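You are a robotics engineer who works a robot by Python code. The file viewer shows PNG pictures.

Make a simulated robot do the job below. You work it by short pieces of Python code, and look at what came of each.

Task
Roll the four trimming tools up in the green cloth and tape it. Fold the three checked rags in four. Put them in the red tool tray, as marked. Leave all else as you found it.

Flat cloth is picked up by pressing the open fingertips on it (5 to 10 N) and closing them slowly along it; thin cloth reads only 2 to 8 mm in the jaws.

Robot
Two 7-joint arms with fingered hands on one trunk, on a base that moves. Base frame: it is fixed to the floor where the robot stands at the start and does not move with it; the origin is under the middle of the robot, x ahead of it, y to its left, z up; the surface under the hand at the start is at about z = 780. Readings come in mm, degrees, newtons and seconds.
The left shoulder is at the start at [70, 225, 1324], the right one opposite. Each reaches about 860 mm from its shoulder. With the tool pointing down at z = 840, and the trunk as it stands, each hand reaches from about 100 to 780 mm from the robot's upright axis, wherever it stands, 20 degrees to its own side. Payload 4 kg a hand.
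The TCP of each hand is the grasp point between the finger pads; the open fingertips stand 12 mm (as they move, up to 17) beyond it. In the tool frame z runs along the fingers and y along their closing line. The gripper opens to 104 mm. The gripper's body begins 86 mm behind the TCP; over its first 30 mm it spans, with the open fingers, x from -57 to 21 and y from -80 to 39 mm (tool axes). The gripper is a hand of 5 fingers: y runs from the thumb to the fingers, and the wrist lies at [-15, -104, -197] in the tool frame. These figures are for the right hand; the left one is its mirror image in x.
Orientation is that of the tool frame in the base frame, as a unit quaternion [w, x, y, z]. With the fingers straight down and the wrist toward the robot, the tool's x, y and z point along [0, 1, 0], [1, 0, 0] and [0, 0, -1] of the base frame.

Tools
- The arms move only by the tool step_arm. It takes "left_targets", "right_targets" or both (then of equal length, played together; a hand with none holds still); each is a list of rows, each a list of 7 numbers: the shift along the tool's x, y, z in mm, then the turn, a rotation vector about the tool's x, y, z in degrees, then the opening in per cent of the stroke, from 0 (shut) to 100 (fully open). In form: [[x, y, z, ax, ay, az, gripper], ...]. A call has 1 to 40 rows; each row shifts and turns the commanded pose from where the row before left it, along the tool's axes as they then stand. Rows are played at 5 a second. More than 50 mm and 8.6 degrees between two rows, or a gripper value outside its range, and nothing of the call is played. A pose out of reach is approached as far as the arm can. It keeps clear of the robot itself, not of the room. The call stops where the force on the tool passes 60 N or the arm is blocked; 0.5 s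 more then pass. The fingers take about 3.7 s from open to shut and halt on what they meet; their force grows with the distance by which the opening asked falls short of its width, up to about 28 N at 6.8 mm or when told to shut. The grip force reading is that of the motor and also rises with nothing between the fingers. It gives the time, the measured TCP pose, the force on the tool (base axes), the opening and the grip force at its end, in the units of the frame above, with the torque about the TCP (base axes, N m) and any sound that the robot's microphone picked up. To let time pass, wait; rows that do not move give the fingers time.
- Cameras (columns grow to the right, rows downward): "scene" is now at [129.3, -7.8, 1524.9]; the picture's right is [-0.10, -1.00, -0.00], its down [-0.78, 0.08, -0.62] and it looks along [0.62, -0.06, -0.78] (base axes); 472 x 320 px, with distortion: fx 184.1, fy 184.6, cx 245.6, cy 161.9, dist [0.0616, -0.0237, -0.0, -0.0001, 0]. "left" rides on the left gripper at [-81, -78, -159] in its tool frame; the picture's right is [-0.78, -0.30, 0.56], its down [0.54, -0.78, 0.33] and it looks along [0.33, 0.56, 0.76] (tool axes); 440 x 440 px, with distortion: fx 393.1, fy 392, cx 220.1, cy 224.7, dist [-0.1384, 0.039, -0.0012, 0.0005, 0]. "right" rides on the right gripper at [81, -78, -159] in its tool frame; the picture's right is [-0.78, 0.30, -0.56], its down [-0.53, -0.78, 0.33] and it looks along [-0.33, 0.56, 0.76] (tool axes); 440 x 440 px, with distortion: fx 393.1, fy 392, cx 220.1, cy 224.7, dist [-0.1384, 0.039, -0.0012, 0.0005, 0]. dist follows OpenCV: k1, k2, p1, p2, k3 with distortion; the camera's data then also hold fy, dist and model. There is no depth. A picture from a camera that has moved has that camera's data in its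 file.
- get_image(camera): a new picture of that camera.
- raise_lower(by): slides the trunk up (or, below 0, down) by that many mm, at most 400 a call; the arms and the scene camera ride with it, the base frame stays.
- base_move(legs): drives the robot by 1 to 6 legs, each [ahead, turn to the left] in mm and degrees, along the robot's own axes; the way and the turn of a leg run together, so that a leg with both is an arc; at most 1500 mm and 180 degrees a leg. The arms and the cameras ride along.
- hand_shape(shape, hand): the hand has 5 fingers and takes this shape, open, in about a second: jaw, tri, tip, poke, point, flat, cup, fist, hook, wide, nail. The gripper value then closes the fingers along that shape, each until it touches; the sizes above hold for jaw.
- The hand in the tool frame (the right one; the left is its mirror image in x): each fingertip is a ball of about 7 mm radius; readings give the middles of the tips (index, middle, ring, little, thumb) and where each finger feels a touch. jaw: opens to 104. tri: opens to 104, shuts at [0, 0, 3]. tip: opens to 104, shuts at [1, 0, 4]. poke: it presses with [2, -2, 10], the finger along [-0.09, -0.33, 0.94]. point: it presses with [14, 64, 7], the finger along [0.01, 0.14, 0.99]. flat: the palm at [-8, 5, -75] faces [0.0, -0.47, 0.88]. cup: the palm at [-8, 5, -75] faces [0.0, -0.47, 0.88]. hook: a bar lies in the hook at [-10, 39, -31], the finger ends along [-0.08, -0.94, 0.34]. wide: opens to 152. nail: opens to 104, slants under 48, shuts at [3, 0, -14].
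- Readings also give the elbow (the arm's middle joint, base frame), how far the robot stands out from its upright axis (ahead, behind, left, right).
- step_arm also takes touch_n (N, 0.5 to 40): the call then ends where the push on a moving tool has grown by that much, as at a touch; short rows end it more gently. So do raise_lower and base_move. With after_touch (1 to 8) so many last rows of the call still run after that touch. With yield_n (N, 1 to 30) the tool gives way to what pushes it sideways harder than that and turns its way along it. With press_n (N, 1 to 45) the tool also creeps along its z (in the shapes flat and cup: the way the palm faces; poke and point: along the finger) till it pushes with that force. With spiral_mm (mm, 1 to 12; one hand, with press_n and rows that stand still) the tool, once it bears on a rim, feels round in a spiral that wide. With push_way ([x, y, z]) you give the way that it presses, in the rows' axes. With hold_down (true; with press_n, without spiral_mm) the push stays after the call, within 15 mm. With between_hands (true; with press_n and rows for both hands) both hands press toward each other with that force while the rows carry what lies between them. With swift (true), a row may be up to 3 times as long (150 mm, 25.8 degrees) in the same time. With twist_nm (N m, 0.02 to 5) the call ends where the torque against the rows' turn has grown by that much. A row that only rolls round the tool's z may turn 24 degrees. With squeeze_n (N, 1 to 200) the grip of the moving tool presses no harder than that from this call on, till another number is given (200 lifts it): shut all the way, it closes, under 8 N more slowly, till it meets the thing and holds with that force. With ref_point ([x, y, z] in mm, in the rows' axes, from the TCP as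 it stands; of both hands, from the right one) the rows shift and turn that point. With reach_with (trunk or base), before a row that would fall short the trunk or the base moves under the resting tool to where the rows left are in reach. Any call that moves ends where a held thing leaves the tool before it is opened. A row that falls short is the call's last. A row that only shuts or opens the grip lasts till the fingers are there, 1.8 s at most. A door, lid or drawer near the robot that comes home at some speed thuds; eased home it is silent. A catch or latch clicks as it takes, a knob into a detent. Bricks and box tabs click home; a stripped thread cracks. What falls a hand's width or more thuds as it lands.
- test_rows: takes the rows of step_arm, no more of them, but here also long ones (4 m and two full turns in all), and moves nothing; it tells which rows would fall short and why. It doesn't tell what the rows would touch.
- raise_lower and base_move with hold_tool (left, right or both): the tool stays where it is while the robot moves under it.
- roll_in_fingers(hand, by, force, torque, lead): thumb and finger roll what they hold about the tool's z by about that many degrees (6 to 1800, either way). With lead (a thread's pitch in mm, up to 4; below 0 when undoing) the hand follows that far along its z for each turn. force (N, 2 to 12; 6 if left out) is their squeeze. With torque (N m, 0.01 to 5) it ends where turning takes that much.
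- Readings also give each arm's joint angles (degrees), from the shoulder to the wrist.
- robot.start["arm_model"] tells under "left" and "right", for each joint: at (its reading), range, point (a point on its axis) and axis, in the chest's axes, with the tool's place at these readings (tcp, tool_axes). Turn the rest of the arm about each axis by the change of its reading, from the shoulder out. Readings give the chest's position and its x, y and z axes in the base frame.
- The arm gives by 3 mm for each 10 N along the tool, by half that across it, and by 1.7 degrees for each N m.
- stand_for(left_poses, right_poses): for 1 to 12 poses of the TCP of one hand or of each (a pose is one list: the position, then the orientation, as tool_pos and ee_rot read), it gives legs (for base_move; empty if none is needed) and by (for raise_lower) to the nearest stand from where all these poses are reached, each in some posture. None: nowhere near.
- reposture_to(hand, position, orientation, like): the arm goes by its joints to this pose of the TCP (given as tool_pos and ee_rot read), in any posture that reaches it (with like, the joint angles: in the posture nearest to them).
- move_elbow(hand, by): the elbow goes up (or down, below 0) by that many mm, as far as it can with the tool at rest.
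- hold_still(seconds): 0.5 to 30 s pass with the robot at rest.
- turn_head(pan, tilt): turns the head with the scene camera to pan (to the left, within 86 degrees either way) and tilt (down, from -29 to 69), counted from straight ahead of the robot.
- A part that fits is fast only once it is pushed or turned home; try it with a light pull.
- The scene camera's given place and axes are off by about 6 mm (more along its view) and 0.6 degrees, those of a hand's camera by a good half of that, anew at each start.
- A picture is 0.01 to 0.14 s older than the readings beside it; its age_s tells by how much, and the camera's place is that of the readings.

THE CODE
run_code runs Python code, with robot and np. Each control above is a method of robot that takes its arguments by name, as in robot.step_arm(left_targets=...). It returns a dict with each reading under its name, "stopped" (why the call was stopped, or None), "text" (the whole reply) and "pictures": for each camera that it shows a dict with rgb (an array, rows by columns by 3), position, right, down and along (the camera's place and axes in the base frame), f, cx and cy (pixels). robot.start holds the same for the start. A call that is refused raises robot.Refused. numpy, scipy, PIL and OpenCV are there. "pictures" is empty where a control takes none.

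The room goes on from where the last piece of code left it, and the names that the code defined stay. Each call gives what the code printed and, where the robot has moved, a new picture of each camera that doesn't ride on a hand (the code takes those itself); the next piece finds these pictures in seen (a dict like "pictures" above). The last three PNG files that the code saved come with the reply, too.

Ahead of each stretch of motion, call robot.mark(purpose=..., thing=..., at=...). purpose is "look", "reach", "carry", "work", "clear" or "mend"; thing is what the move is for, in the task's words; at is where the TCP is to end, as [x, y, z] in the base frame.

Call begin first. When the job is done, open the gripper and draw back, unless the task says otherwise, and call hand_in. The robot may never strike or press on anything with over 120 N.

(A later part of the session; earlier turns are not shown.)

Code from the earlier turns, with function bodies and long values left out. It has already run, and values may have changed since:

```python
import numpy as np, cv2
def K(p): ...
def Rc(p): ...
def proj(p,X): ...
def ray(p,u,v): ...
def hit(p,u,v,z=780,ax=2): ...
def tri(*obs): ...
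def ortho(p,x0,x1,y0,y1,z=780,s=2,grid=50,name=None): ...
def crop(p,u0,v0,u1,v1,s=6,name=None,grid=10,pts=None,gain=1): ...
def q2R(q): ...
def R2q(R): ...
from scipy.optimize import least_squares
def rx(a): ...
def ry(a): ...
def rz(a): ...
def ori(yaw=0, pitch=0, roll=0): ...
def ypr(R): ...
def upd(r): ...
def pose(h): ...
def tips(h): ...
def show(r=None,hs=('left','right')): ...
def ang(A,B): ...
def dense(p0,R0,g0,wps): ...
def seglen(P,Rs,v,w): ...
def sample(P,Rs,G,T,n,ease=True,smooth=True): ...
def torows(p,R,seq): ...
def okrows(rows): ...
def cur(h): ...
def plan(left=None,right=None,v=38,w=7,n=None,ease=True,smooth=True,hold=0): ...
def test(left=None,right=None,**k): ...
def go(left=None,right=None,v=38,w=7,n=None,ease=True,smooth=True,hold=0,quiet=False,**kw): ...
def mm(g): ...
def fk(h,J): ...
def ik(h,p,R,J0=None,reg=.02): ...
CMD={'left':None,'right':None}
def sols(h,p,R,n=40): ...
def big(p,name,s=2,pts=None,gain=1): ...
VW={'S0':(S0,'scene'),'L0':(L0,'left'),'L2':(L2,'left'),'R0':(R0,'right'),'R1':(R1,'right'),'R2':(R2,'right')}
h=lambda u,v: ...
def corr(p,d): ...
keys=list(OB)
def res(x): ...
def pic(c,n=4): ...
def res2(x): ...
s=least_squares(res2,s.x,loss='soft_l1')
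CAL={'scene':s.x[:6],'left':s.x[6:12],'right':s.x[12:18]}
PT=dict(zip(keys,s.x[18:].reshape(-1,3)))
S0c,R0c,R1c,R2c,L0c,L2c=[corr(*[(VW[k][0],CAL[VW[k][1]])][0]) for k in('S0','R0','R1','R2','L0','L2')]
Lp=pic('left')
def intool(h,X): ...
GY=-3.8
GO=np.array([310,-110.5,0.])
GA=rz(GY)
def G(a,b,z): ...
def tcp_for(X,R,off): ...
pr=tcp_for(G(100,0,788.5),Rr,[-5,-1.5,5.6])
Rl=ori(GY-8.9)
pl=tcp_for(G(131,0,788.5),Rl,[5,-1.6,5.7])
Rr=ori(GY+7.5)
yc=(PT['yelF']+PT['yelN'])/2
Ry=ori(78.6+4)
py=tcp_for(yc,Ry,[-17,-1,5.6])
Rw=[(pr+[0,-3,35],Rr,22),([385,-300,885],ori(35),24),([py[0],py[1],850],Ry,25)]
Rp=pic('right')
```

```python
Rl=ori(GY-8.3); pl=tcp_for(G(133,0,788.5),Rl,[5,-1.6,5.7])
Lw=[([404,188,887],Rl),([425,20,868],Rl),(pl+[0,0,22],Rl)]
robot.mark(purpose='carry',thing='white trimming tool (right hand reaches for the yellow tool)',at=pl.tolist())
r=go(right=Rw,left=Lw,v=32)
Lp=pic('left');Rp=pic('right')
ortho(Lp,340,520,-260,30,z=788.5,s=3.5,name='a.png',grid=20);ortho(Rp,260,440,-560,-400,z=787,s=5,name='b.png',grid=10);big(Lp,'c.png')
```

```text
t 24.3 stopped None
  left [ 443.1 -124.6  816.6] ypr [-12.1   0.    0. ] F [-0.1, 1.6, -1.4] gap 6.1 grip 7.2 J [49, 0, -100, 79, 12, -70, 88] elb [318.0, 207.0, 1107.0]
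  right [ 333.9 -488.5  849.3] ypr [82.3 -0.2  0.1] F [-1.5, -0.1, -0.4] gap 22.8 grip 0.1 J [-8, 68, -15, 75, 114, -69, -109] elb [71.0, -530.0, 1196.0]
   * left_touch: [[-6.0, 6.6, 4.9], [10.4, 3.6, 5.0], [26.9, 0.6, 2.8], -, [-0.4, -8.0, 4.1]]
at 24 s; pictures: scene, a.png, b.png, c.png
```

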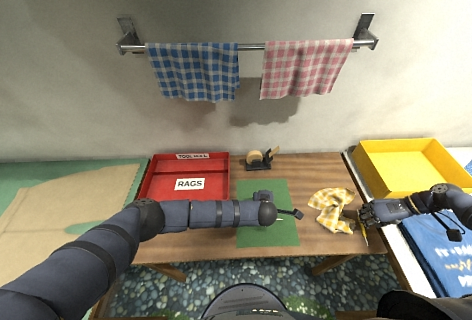

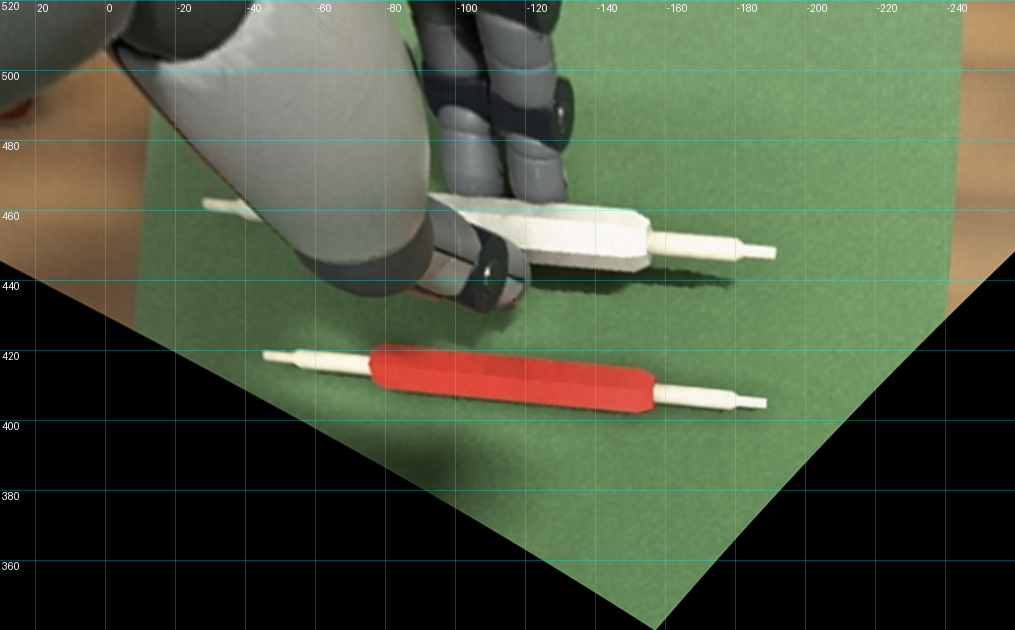

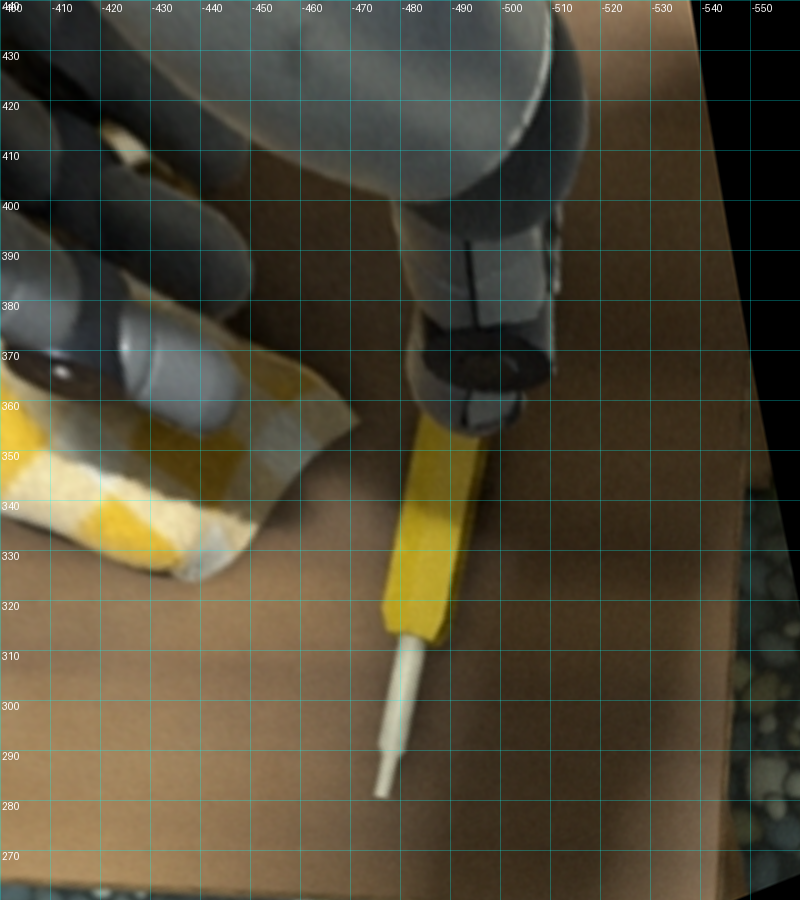

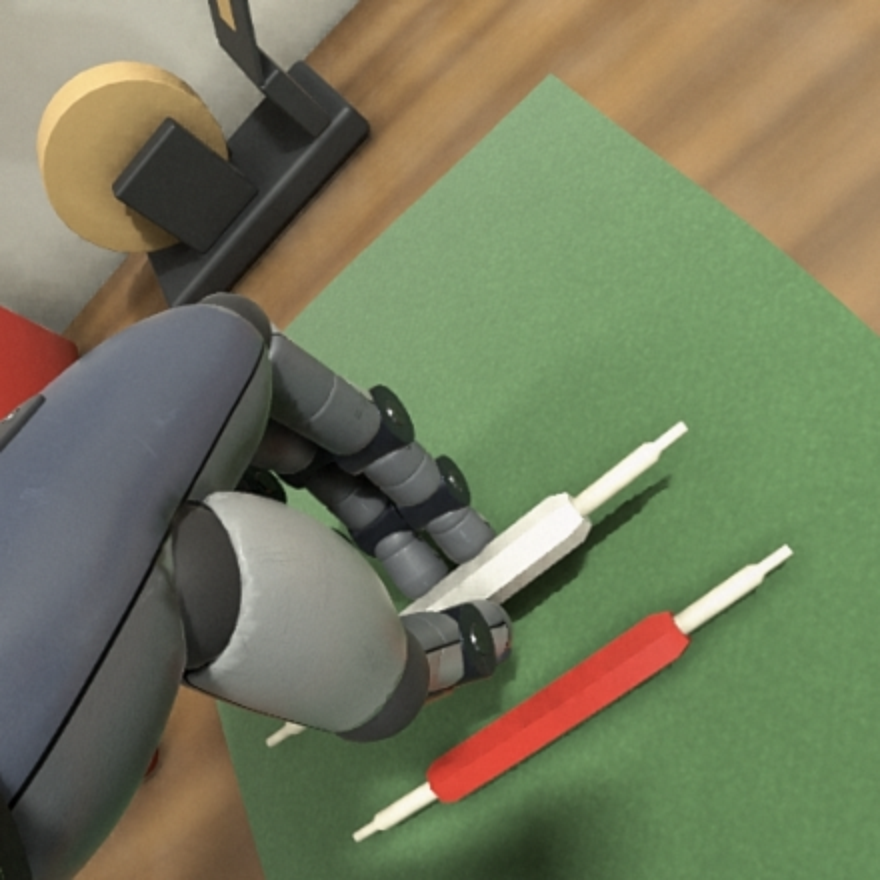

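```python
Sp=pic('scene');big(Rp,'a.png');ortho(Sp,260,540,-560,-280,z=787,s=3.5,name='b.png',grid=20);ortho(R1c,260,540,-560,-280,z=787,s=3.5,name='c.png',grid=20)
```

```text
at 24 s; pictures: a.png, b.png, c.png
```

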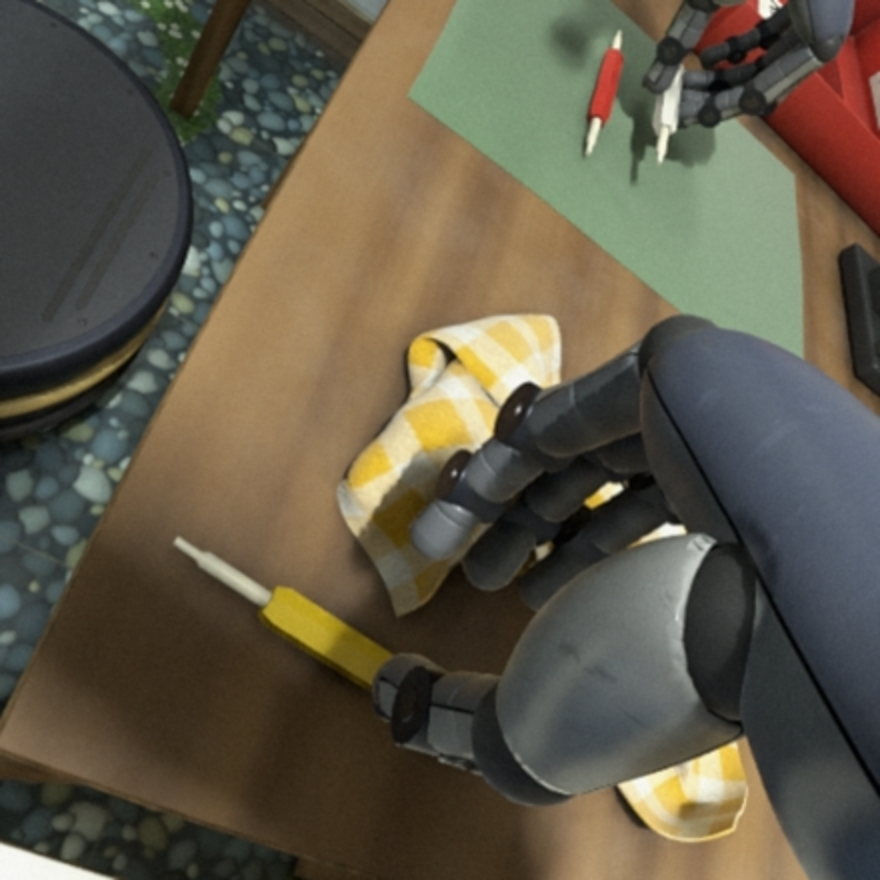

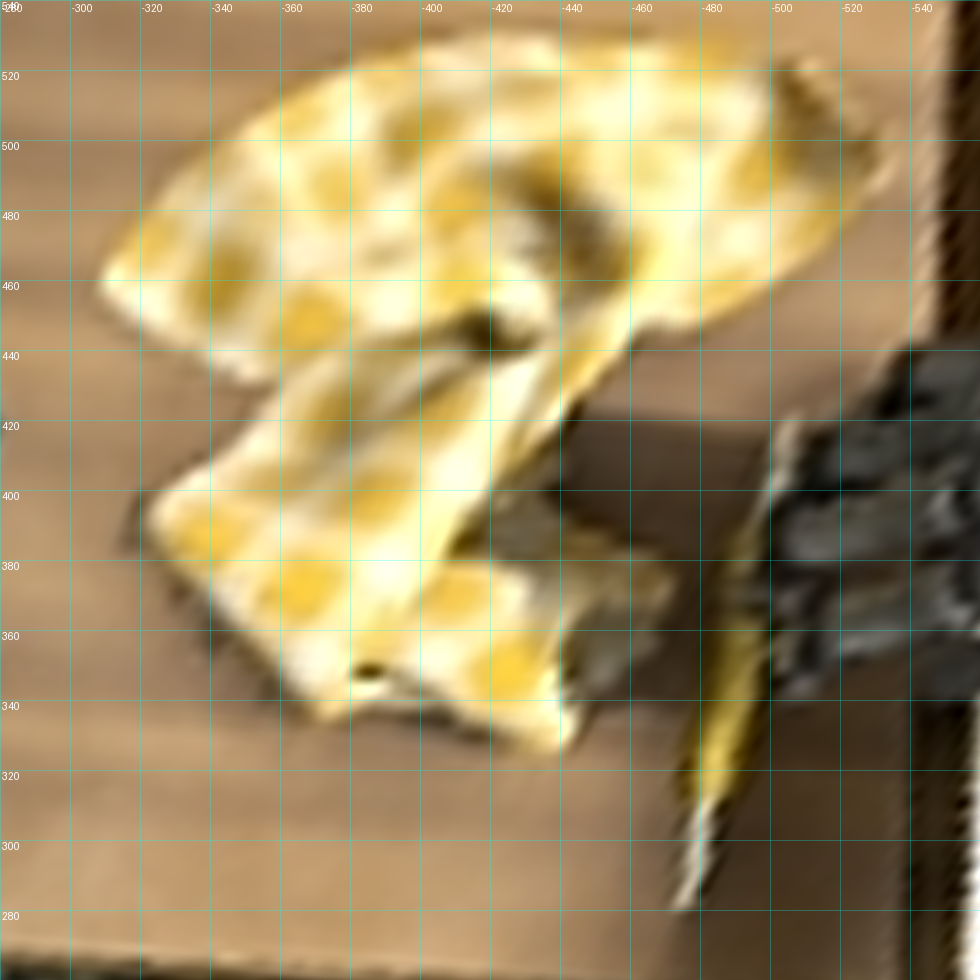

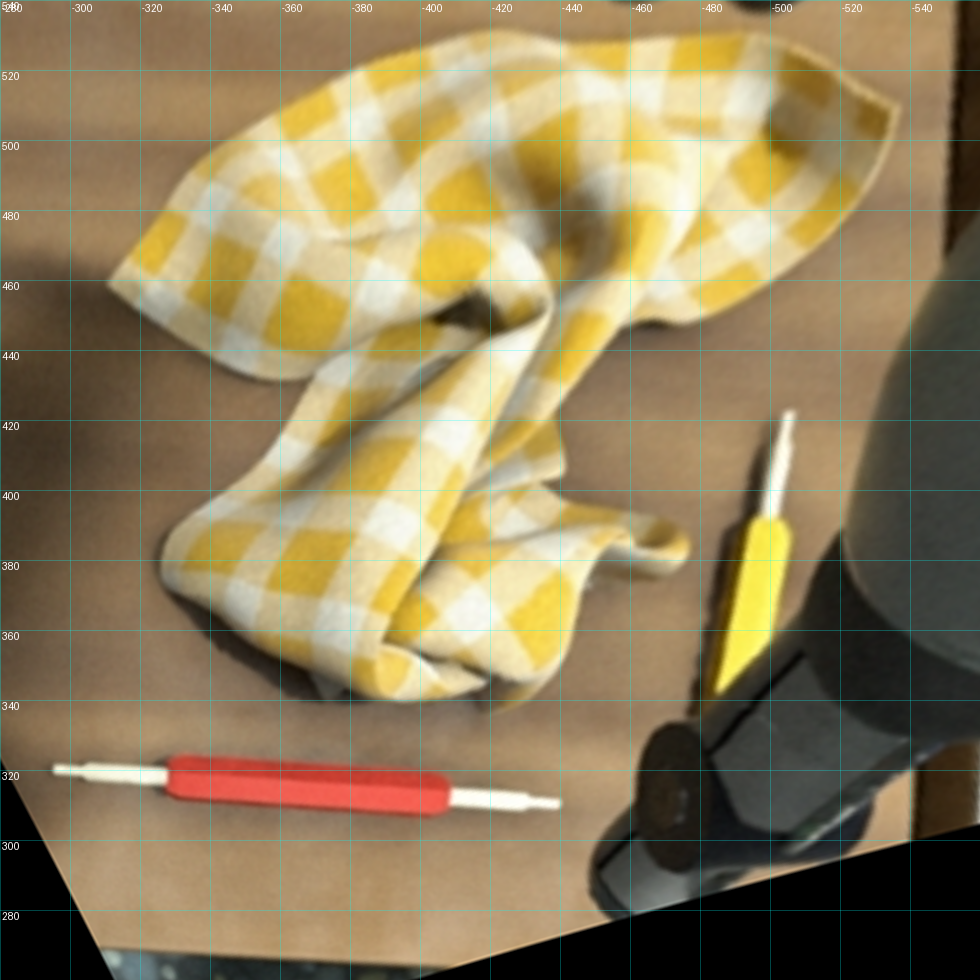

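```python
pl2=pl+[0,2,0]; Rl=ori(GY-8.6)
robot.mark(purpose='carry',thing='white trimming tool (right hand grips the yellow tool)',at=pl2.tolist())
r=go(right=[([334.6,-489.2,793.3],Ry,24)],left=[(pl2,Rl,0)],v=14)
r=go(right=[([334.6,-488.5,793],Ry,0)],left=[(pl2+[1,0,0],Rl,17)],n=1,hold=4,squeeze_n=7)
Lp=pic('left');Rp=pic('right')
ortho(Lp,340,520,-260,30,z=788.5,s=3.5,name='a.png',grid=20);ortho(Rp,260,440,-560,-400,z=787,s=5,name='b.png',grid=10);big(Rp,'c.png')
```

```text
t 25.8 stopped None
  left [ 443.3 -122.5  794.5] ypr [-12.6   0.    0. ] F [-1.1, 1.0, 0.1] gap 6.3 grip 7.6 J [48, 0, -101, 75, 10, -66, 88] elb [311.0, 205.0, 1099.0]
  right [ 334. -490.  793.] ypr [82.1 -0.2  0.1] F [-1.2, 0.2, 0.6] gap 23.0 grip 0.0 J [-1, 60, -20, 64, 108, -71, -115] elb [85.0, -506.0, 1152.0]
   * left_touch: [[-6.1, 5.9, 5.0], [10.7, 3.6, 5.1], [27.8, 0.9, 2.6], -, [0.0, -8.0, 4.9]]
   * right_touch: [-, -, -, -, [4.0, -24.1, 12.6]]
t 27.3 stopped None
  left [ 443.8 -122.6  794.4] ypr [-12.6  -0.2   0. ] F [-1.7, 0.7, -0.2] gap 18.2 grip 0.1 J [48, 0, -101, 75, 10, -66, 88] elb [311.0, 204.0, 1099.0]
  right [ 334.3 -488.7  793. ] ypr [82.2 -0.1  0.1] F [-0.4, -0.1, 2.2] gap 5.9 grip 7.4 J [-1, 60, -20, 64, 108, -71, -115] elb [85.0, -506.0, 1151.0]
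   * left_mean force: [-1.48, 0.74, 0.0]
   * right_mean force: [-0.88, -0.54, 2.64]
   * right_touch: [[6.8, 5.9, 4.1], [-9.8, 4.5, 5.0], [-26.8, 2.0, 3.3], -, [0.9, -8.8, 6.6]]
at 27 s; pictures: scene, a.png, b.png, c.png
```

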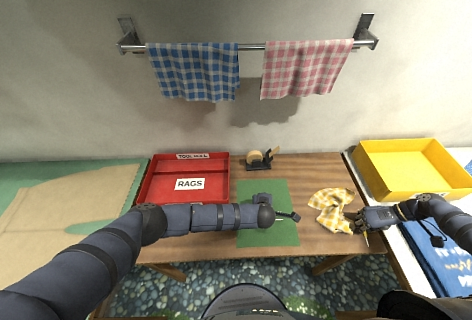

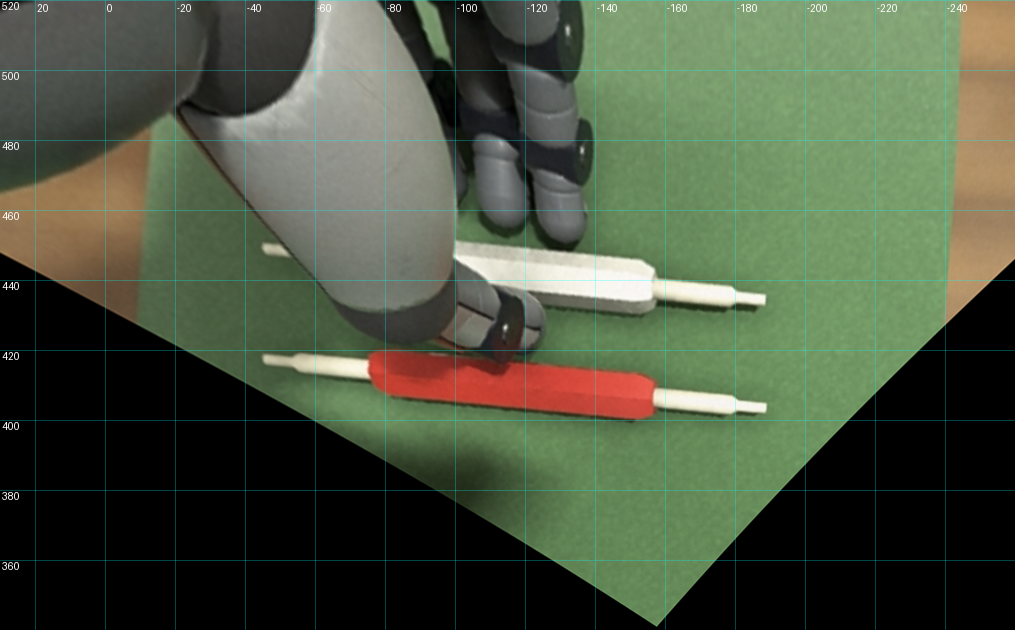

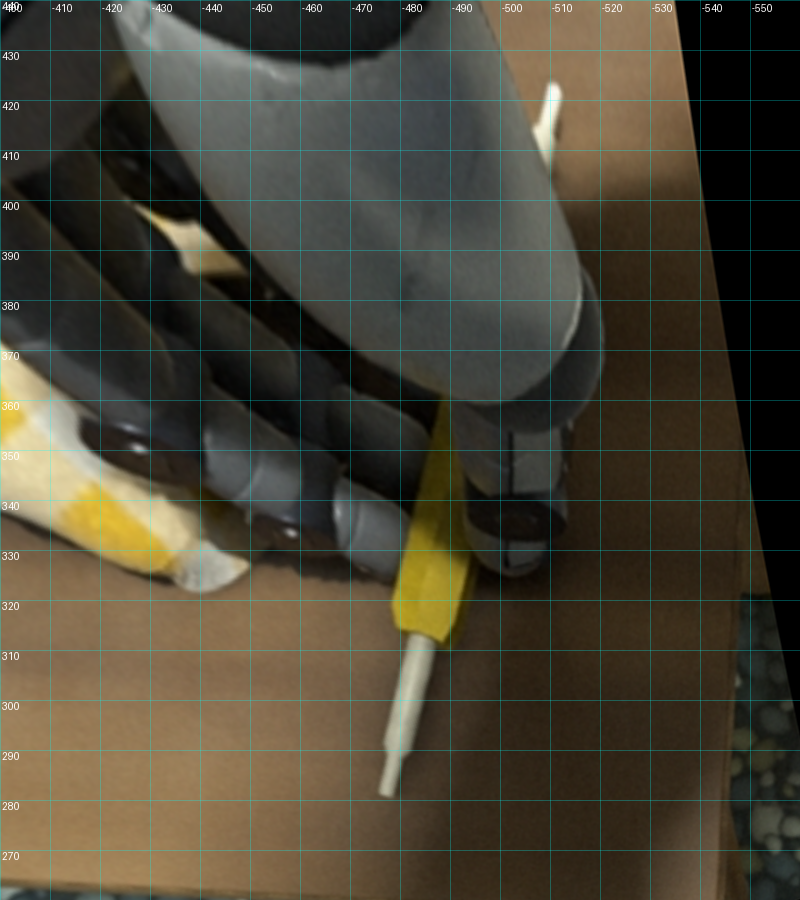

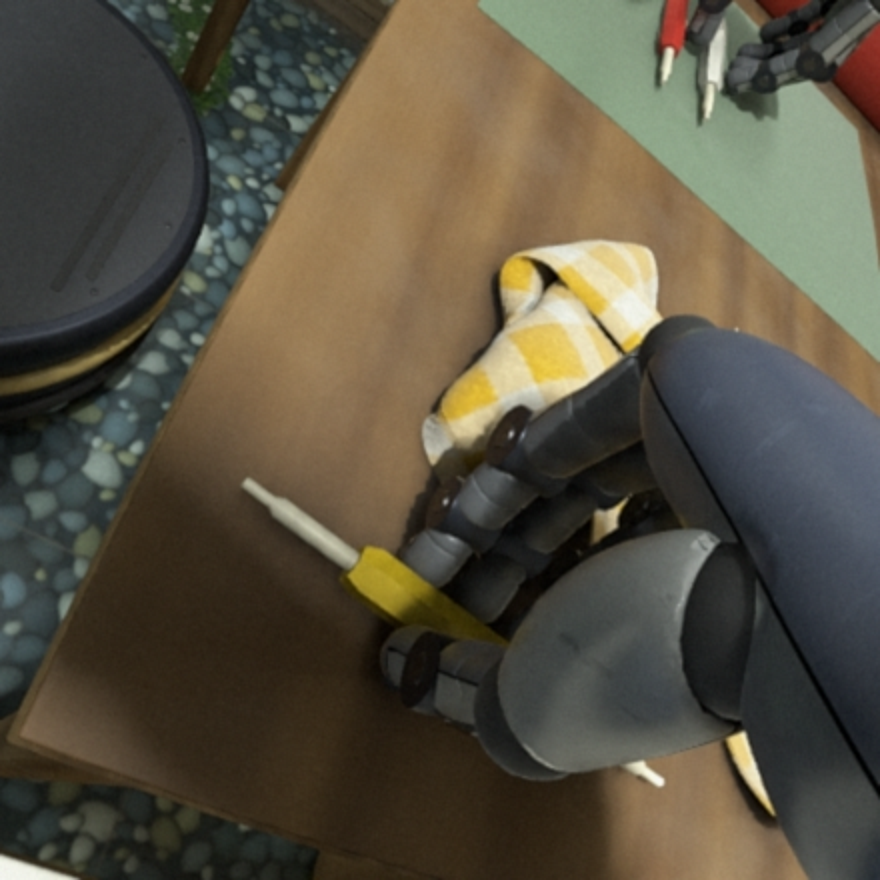

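```python
Rr=ori(-5.6+5.6); pr=tcp_for(np.array([426,-117,788.5+12]),Rr,[-18.3,-2.85,5.8])
Rb=ori(-10); pb=tcp_for(np.array([435.7,339.6,787]),Rb,[5,-1.6,5.8]); print(pr,pb)
Lw=[(pl2+[1,2,35],Rl,20),([425,120,885],Rl,24),(pb+[-2,-25,70],Rb,25),(pb+[0,0,35],Rb,25)]
Rw=[([334.6,-489,825],Ry,0),([355,-420,890],ori(55)),([415,-180,860],ori(8)),(pr+[0,0,18],Rr)]
test(left=Lw,right=Rw,v=34)
robot.mark(purpose='carry',thing='yellow trimming tool (left hand reaches for the blue tool)',at=pr.tolist())
r=go(right=Rw,left=Lw,v=34)
Lp=pic('left');Rp=pic('right')
ortho(Rp,340,520,-260,30,z=788.5,s=3.5,name='a.png',grid=20);ortho(Lp,380,520,240,440,z=787,s=4,name='b.png',grid=10);big(Rp,'c.png')
```

```text
[428.9 -98.7 806.3] [436.4 334.4 792.8]
21 rows: every row is in reach
left fingertips at the last pose, as now bent (base frame): [[451.0, 326.0, 823.0], [454.0, 342.0, 823.0], [458.0, 359.0, 826.0], [462.0, 374.0, 839.0], [420.0, 336.0, 824.0]]
right fingertips at the last pose, as now bent (base frame): [[442.0, -94.0, 820.0], [441.0, -111.0, 820.0], [437.0, -128.0, 824.0], [437.0, -143.0, 836.0], [418.0, -98.0, 820.0]]
t 32.0 stopped None
  left [436.7 334.1 827. ] ypr [-9.9 -0.1 -0.2] F [0.2, 0.3, 1.5] gap 24.7 grip 0.1 J [52, 69, -104, 104, 5, -28, 83] elb [176.0, 526.0, 1238.0]
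  right [431.  -99.4 823.3] ypr [-0.4 -0.2  0. ] F [-1.8, 0.1, -1.4] gap 5.9 grip 6.7 J [-3, 13, -32, 107, -13, -67, 38] elb [69.0, -287.0, 1001.0]
   * right_touch: [[6.7, 6.5, 3.9], [-11.7, 3.3, 5.6], [-27.4, 2.0, 2.5], -, [-0.1, -8.1, 4.6]]
at 32 s; pictures: scene, a.png, b.png, c.png
```

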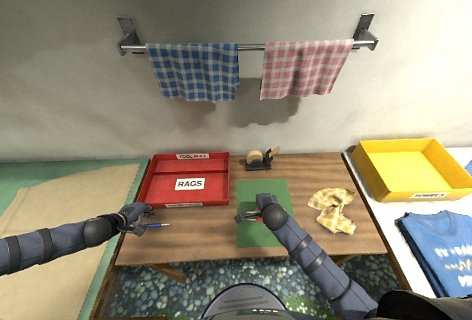

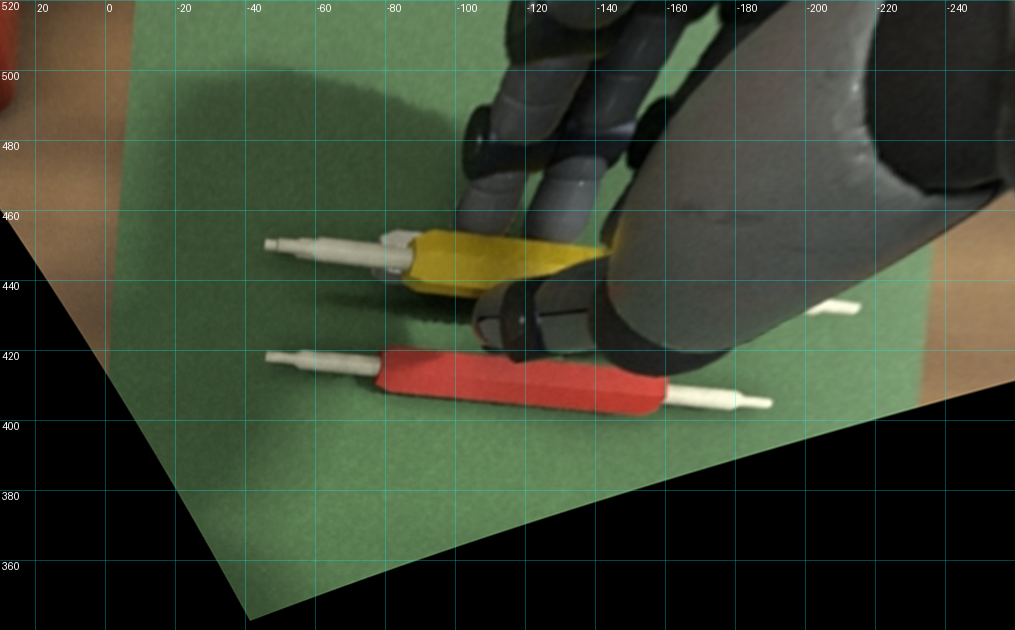

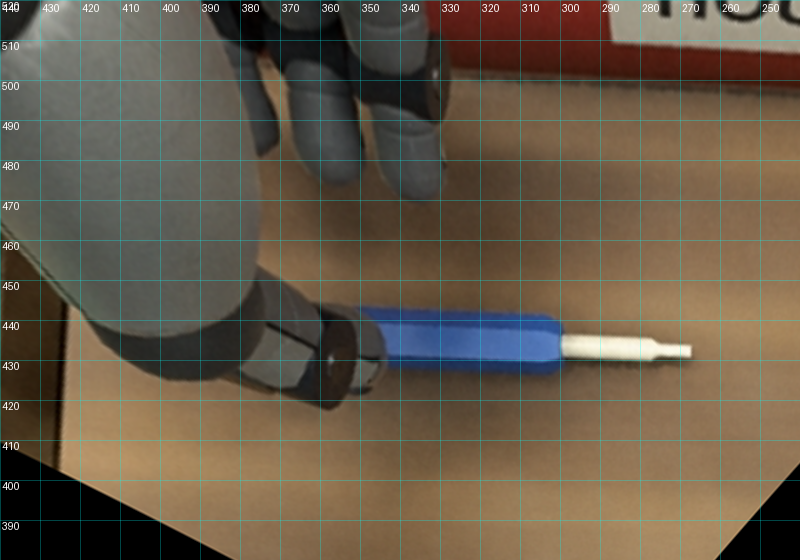

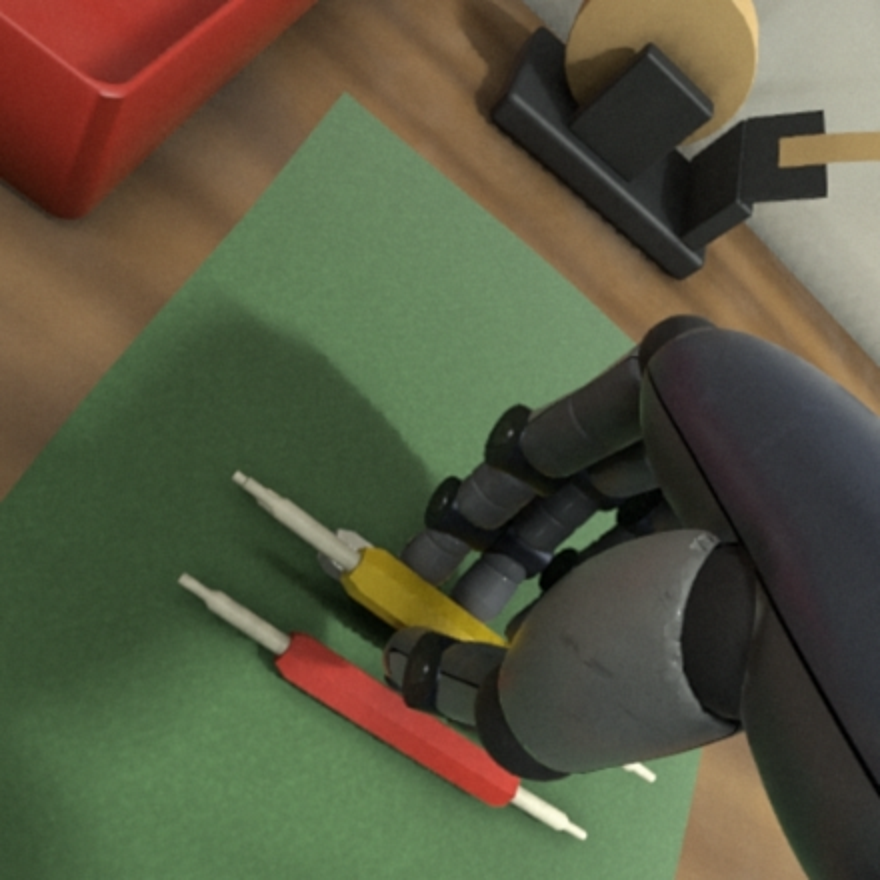

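```python
_go=go
def go(left=None,right=None,keep=False,**k):
    if not keep:
        for hh in('left','right'): CMD[hh]=None
    return _go(left,right,**k)
pr=np.array([430.2,-99.2,806.0])
r=go(right=[(pr,Rr,0)],left=[(pb+[.3,0,.3],Rb,25)],v=12)
r=go(right=[(pr,Rr,20)],left=[(pb+[.3,0,.3],Rb,0)],n=1,hold=4,squeeze_n=7,keep=True)
Lp=pic('left');Rp=pic('right')
ortho(Rp,340,520,-260,30,z=788.5,s=3.5,name='a.png',grid=20);ortho(Lp,380,520,240,440,z=787,s=4,name='b.png',grid=10);big(Rp,'c.png')
```

```text
t 33.1 stopped None
  left [436.5 335.1 792.7] ypr [-9.9 -0.1  0.2] F [0.2, 2.0, -0.8] gap 24.7 grip 0.1 J [47, 65, -101, 98, 0, -27, 87] elb [182.0, 516.0, 1215.0]
  right [429.5 -98.9 806.4] ypr [0.2 0.2 0.1] F [-0.8, -0.1, 1.2] gap 5.9 grip 7.0 J [-3, 13, -32, 104, -13, -64, 38] elb [68.0, -287.0, 1001.0]
   * right_touch: [[8.1, 6.0, 4.0], [-11.1, 4.3, 5.4], [-27.1, 1.5, 3.4], -, [0.2, -9.1, 5.8]]
t 35.7 stopped None
  left [436.5 334.9 793.4] ypr [-9.9 -0.1  0.3] F [-0.4, 2.3, 1.3] gap 6.8 grip 6.9 J [47, 65, -101, 98, 0, -27, 87] elb [182.0, 516.0, 1215.0]
  right [429.6 -99.1 806.8] ypr [0.2 0.2 0.1] F [-1.0, 0.4, 1.3] gap 19.6 grip 0.0 J [-3, 13, -32, 104, -13, -64, 38] elb [68.0, -287.0, 1001.0]
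   * left_mean force: [-0.31, 2.2, 0.6]
   * left_touch: [[-5.5, 5.5, 5.7], [9.9, 2.6, 5.8], [26.9, -0.6, 4.3], -, [0.6, -10.2, 4.5]]
   * right_mean force: [-0.67, 0.35, 1.5]
   * right_touch: [[4.2, 18.0, 11.5], -, -, -, -]
at 36 s; pictures: scene, a.png, b.png, c.png
```

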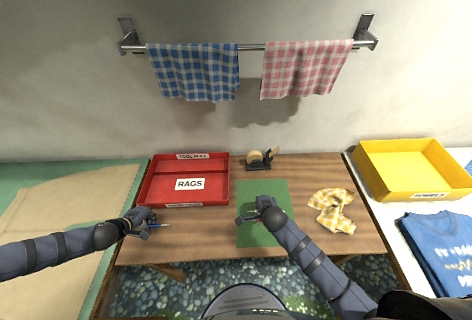

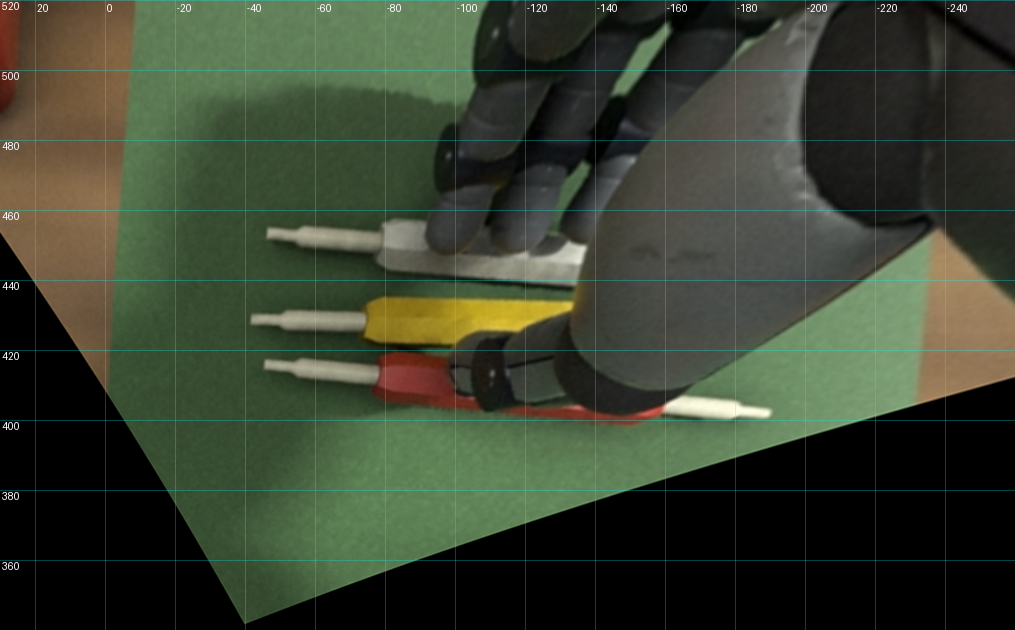

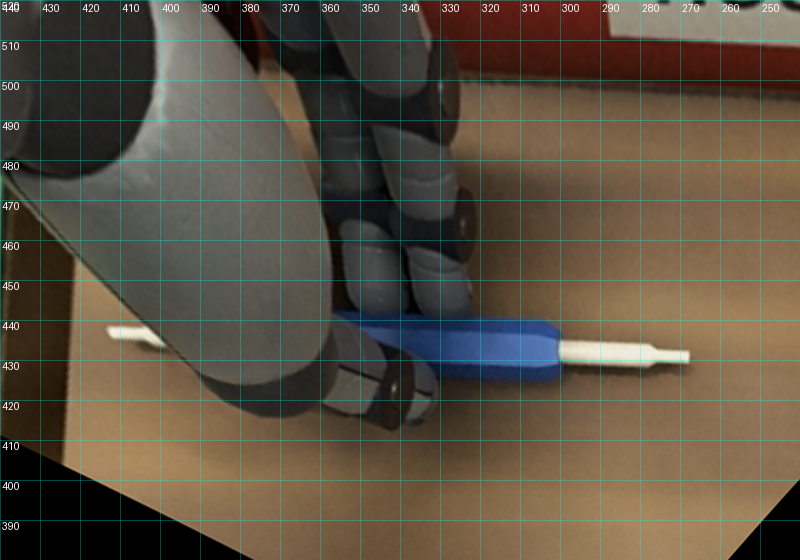

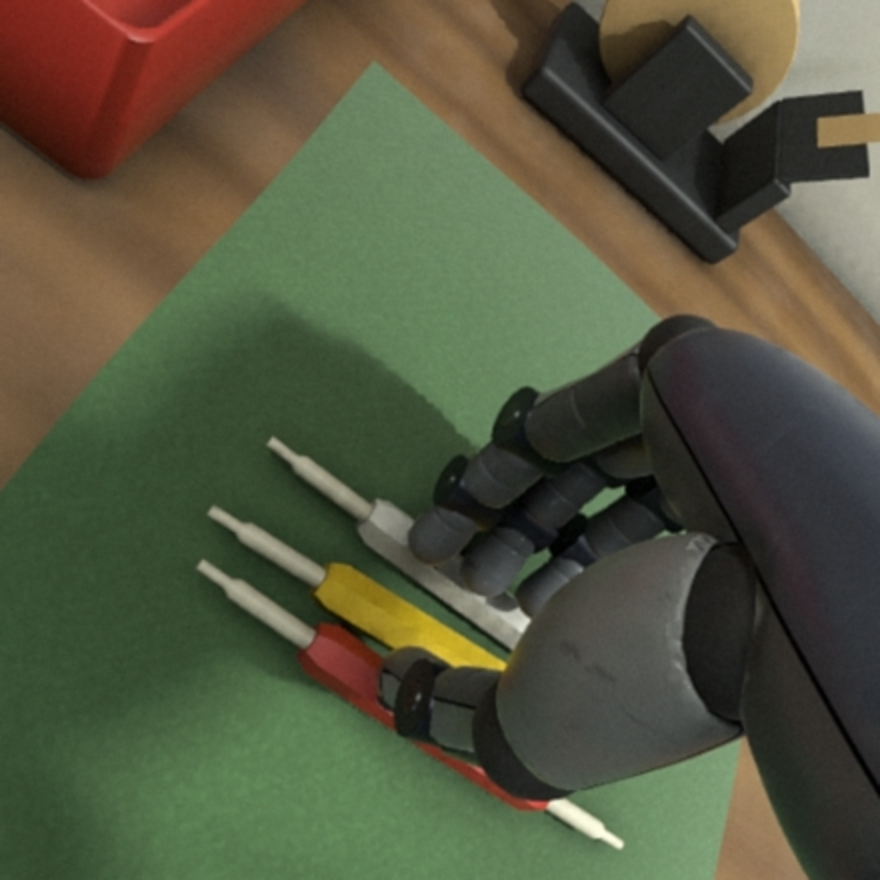

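```python
Rl=ori(-4-7.3); pl=tcp_for(np.array([418.5,-117,800.7]),Rl,[4.8,-3.2,6.2]); print(pl)
Rw=[(pr+[0,-2,35],Rr,24),([390,-230,870],ori(10),32),([350,-345,880],ori(20),36),([345,-355,880],ori(21),36)]
Lw=[(pb+[-2,-2,35],Rb,0),([410,200,865],Rl),([420,-60,860],Rl),(pl+[0,0,18],Rl)]
robot.mark(purpose='carry',thing='blue trimming tool',at=pl.tolist())
r=go(right=Rw,left=Lw,v=34)
Lp=pic('left')
ortho(Lp,340,520,-260,30,z=788.5,s=3.5,name='a.png',grid=20);big(Lp,'c.png');big(pic('right'),'b.png')
```

```text
[ 420.7 -122.3  806.9]
t 39.9 stopped None
  left [ 419.2 -123.1  826. ] ypr [-11.4   0.1  -0.2] F [-1.2, 1.9, 0.7] gap 7.0 grip 7.0 J [48, 2, -100, 85, 10, -74, 89] elb [312.0, 214.0, 1100.0]
  right [ 345.1 -355.5  879.6] ypr [20.9  0.   0.3] F [-0.9, -0.1, -0.9] gap 35.0 grip 0.1 J [-40, 69, 0, 119, 40, -28, 19] elb [10.0, -534.0, 1223.0]
   * left_touch: [[-5.8, 5.1, 4.9], [11.2, 1.4, 4.3], [27.6, -1.8, 4.6], -, [1.4, -9.7, 4.5]]
at 40 s; pictures: scene, a.png, c.png, b.png
```

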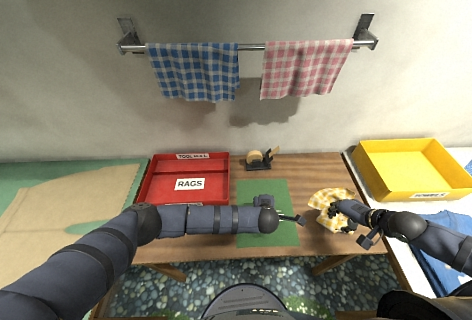

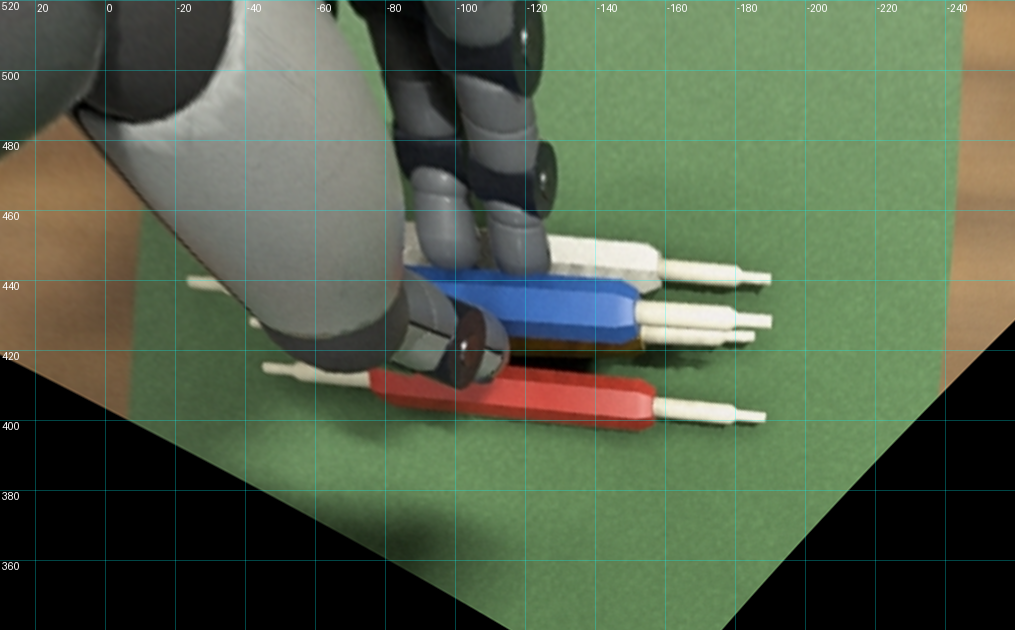

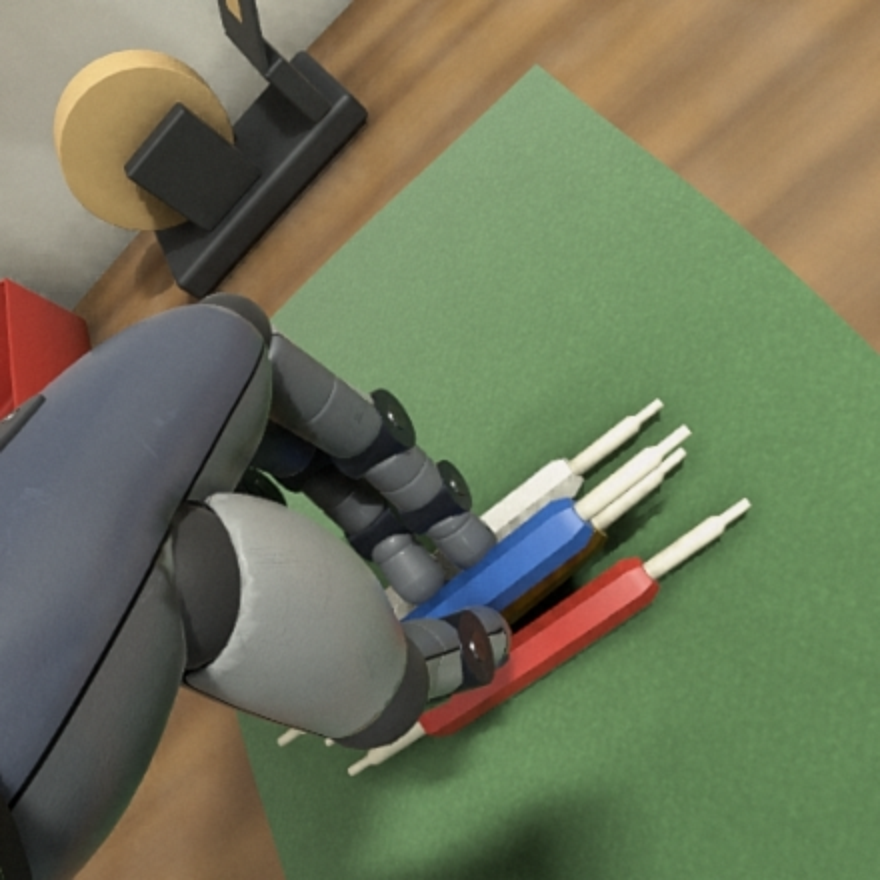

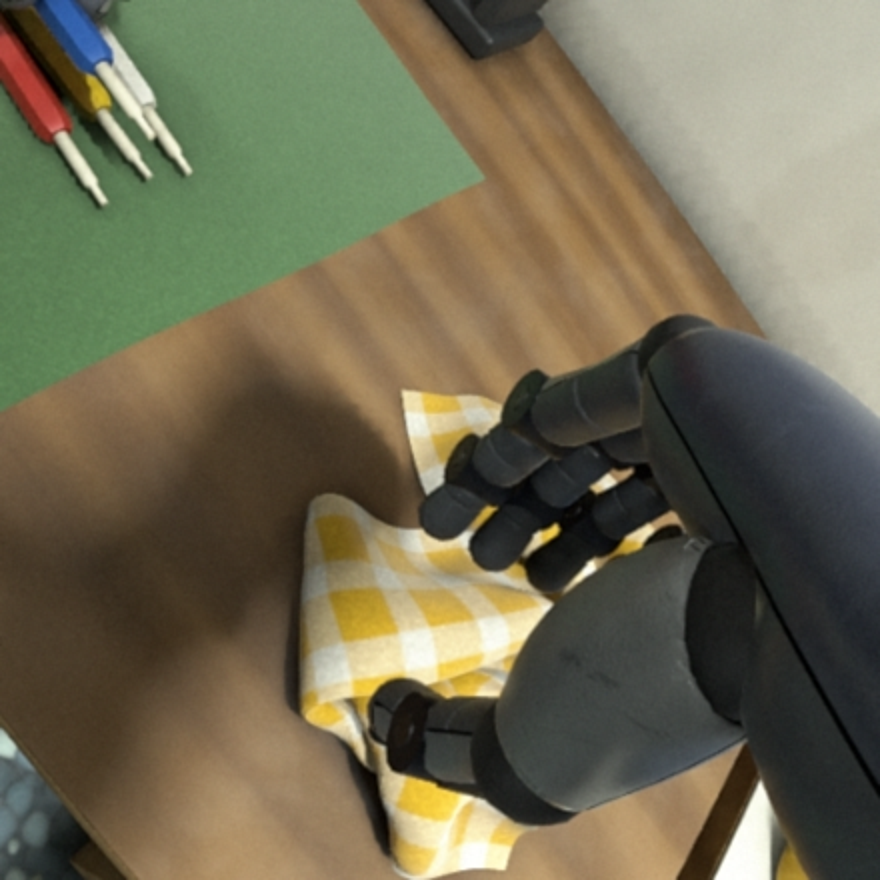

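```python
pl=np.array([419.8,-122.6,808.0])
r=go(left=[(pl,Rl,0)],v=10)
r=go(left=[(pl+[0,0,.5],Rl,19)],n=1,hold=1,keep=True)
Lp=pic('left');ortho(Lp,340,520,-260,30,z=788.5,s=3.5,name='a.png',grid=20)
def Rb(th): return GA@ry(th)@GA.T
RLf=ori(GY-25);RRf=ori(GY+25)
print(G(26,85,830),G(26,-85,830))
test(left=[(pl+[-3,2,35],Rl,25),(G(26,85,835),RLf,38)],right=[([343,-330,875],RRf,38),(G(26,-85,835),RRf,38)])
```

```text
t 40.7 stopped None
  left [ 419.6 -122.5  807.1] ypr [-11.4   0.2  -0.3] F [0.6, -0.4, -0.9] gap 7.0 grip 6.7 J [46, 1, -100, 81, 9, -72, 89] elb [306.0, 212.0, 1093.0]
   * left_touch: [[-6.4, 5.7, 4.8], [11.1, 2.0, 4.9], [27.3, -1.1, 4.1], -, [1.4, -8.7, 5.2]]
t 42.4 stopped None
  left [ 419.8 -122.6  808.3] ypr [-11.4   0.1  -0.3] F [0.8, -0.3, -1.7] gap 18.2 grip 0.1 J [46, 1, -100, 82, 9, -72, 89] elb [306.0, 212.0, 1093.0]
[341.6 -27.4 830. ] [ 330.3 -197.   830. ]
7 rows: every row is in reach
left fingertips at the last pose, as now bent (base frame): [[354.0, -40.0, 831.0], [362.0, -25.0, 831.0], [370.0, -10.0, 834.0], [379.0, 2.0, 847.0], [326.0, -18.0, 832.0]]
right fingertips at the last pose, as now bent (base frame): [[351.0, -182.0, 831.0], [358.0, -198.0, 831.0], [364.0, -213.0, 835.0], [371.0, -227.0, 847.0], [306.0, -207.0, 832.0]]
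at 42 s; pictures: scene, a.png
```

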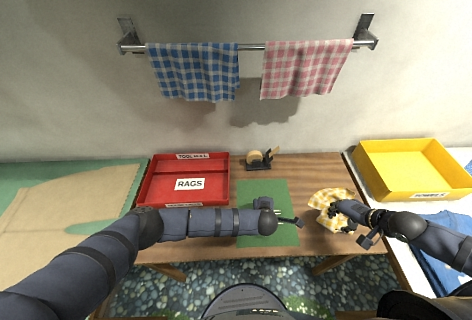

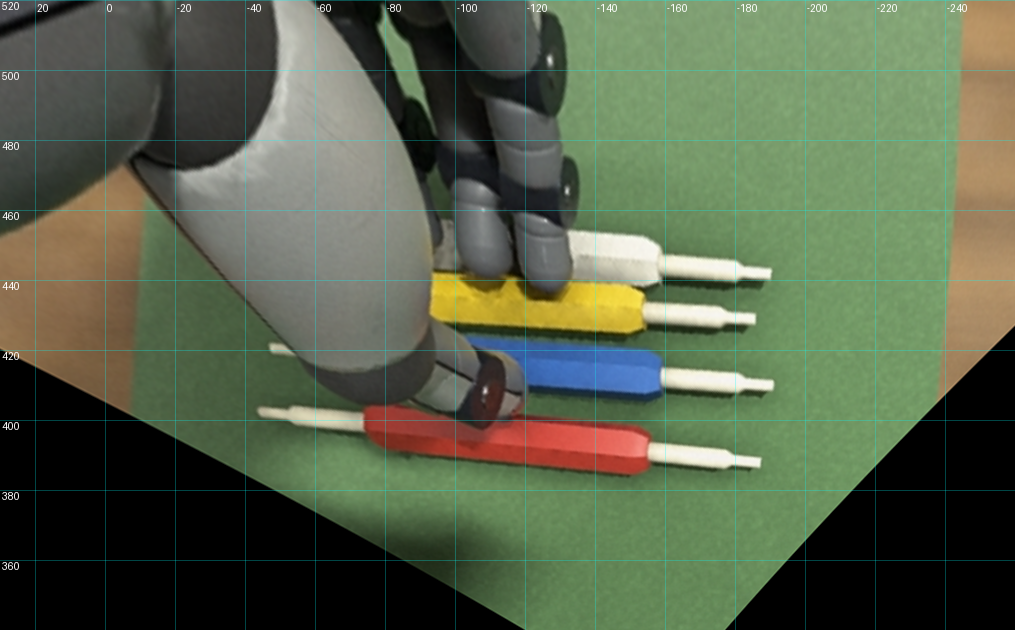

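```python
robot.mark(purpose='reach',thing='near edge of the green cloth',at=G(26,-85,795).tolist())
r=go(left=[(pl+[-3,2,30],Rl,22),(G(40,75,842),RLf,33),(G(26,85,825),RLf,33)],right=[([344,-345,878],RRf,33),(G(26,-105,848),RRf,33),(G(26,-85,825),RRf,33)],v=28)
Lp=pic('left');Rp=pic('right')
ortho(Lp,260,500,-260,40,z=782,s=3.5,name='a.png',grid=20);ortho(Rp,260,500,-260,40,z=782,s=3.5,name='b.png',grid=20)
def inG(X): return (np.asarray(X)-GO)@GA
print(inG(tips('left')),inG(tips('right')))
```

```text
t 44.7 stopped None
  left [341.7 -27.2 824.8] ypr [-28.9  -0.2   0.1] F [0.2, 0.6, 0.6] gap 32.5 grip 0.0 J [49, 22, -109, 109, 2, -68, 84] elb [301.0, 330.0, 1113.0]
  right [ 329.5 -196.7  824.9] ypr [20.9  0.3 -0.2] F [0.1, 1.0, -0.1] gap 33.8 grip 0.0 J [-23, 37, -22, 122, 10, -49, 20] elb [-16.0, -420.0, 1072.0]
[[ 44.7  68.7 820.9]
 [ 53.2  84.9 820.9]
 [ 60.5  99.4 823.3]
 [ 68.  113.4 836.4]
 [  4.1  95.8 821.7]] [[  44.   -69.9  820.1]
 [  52.3  -84.8  821. ]
 [  59.   -98.5  825. ]
 [  67.4 -112.   835.9]
 [   1.8  -96.1  821.8]]
at 45 s; pictures: scene, a.png, b.png
```

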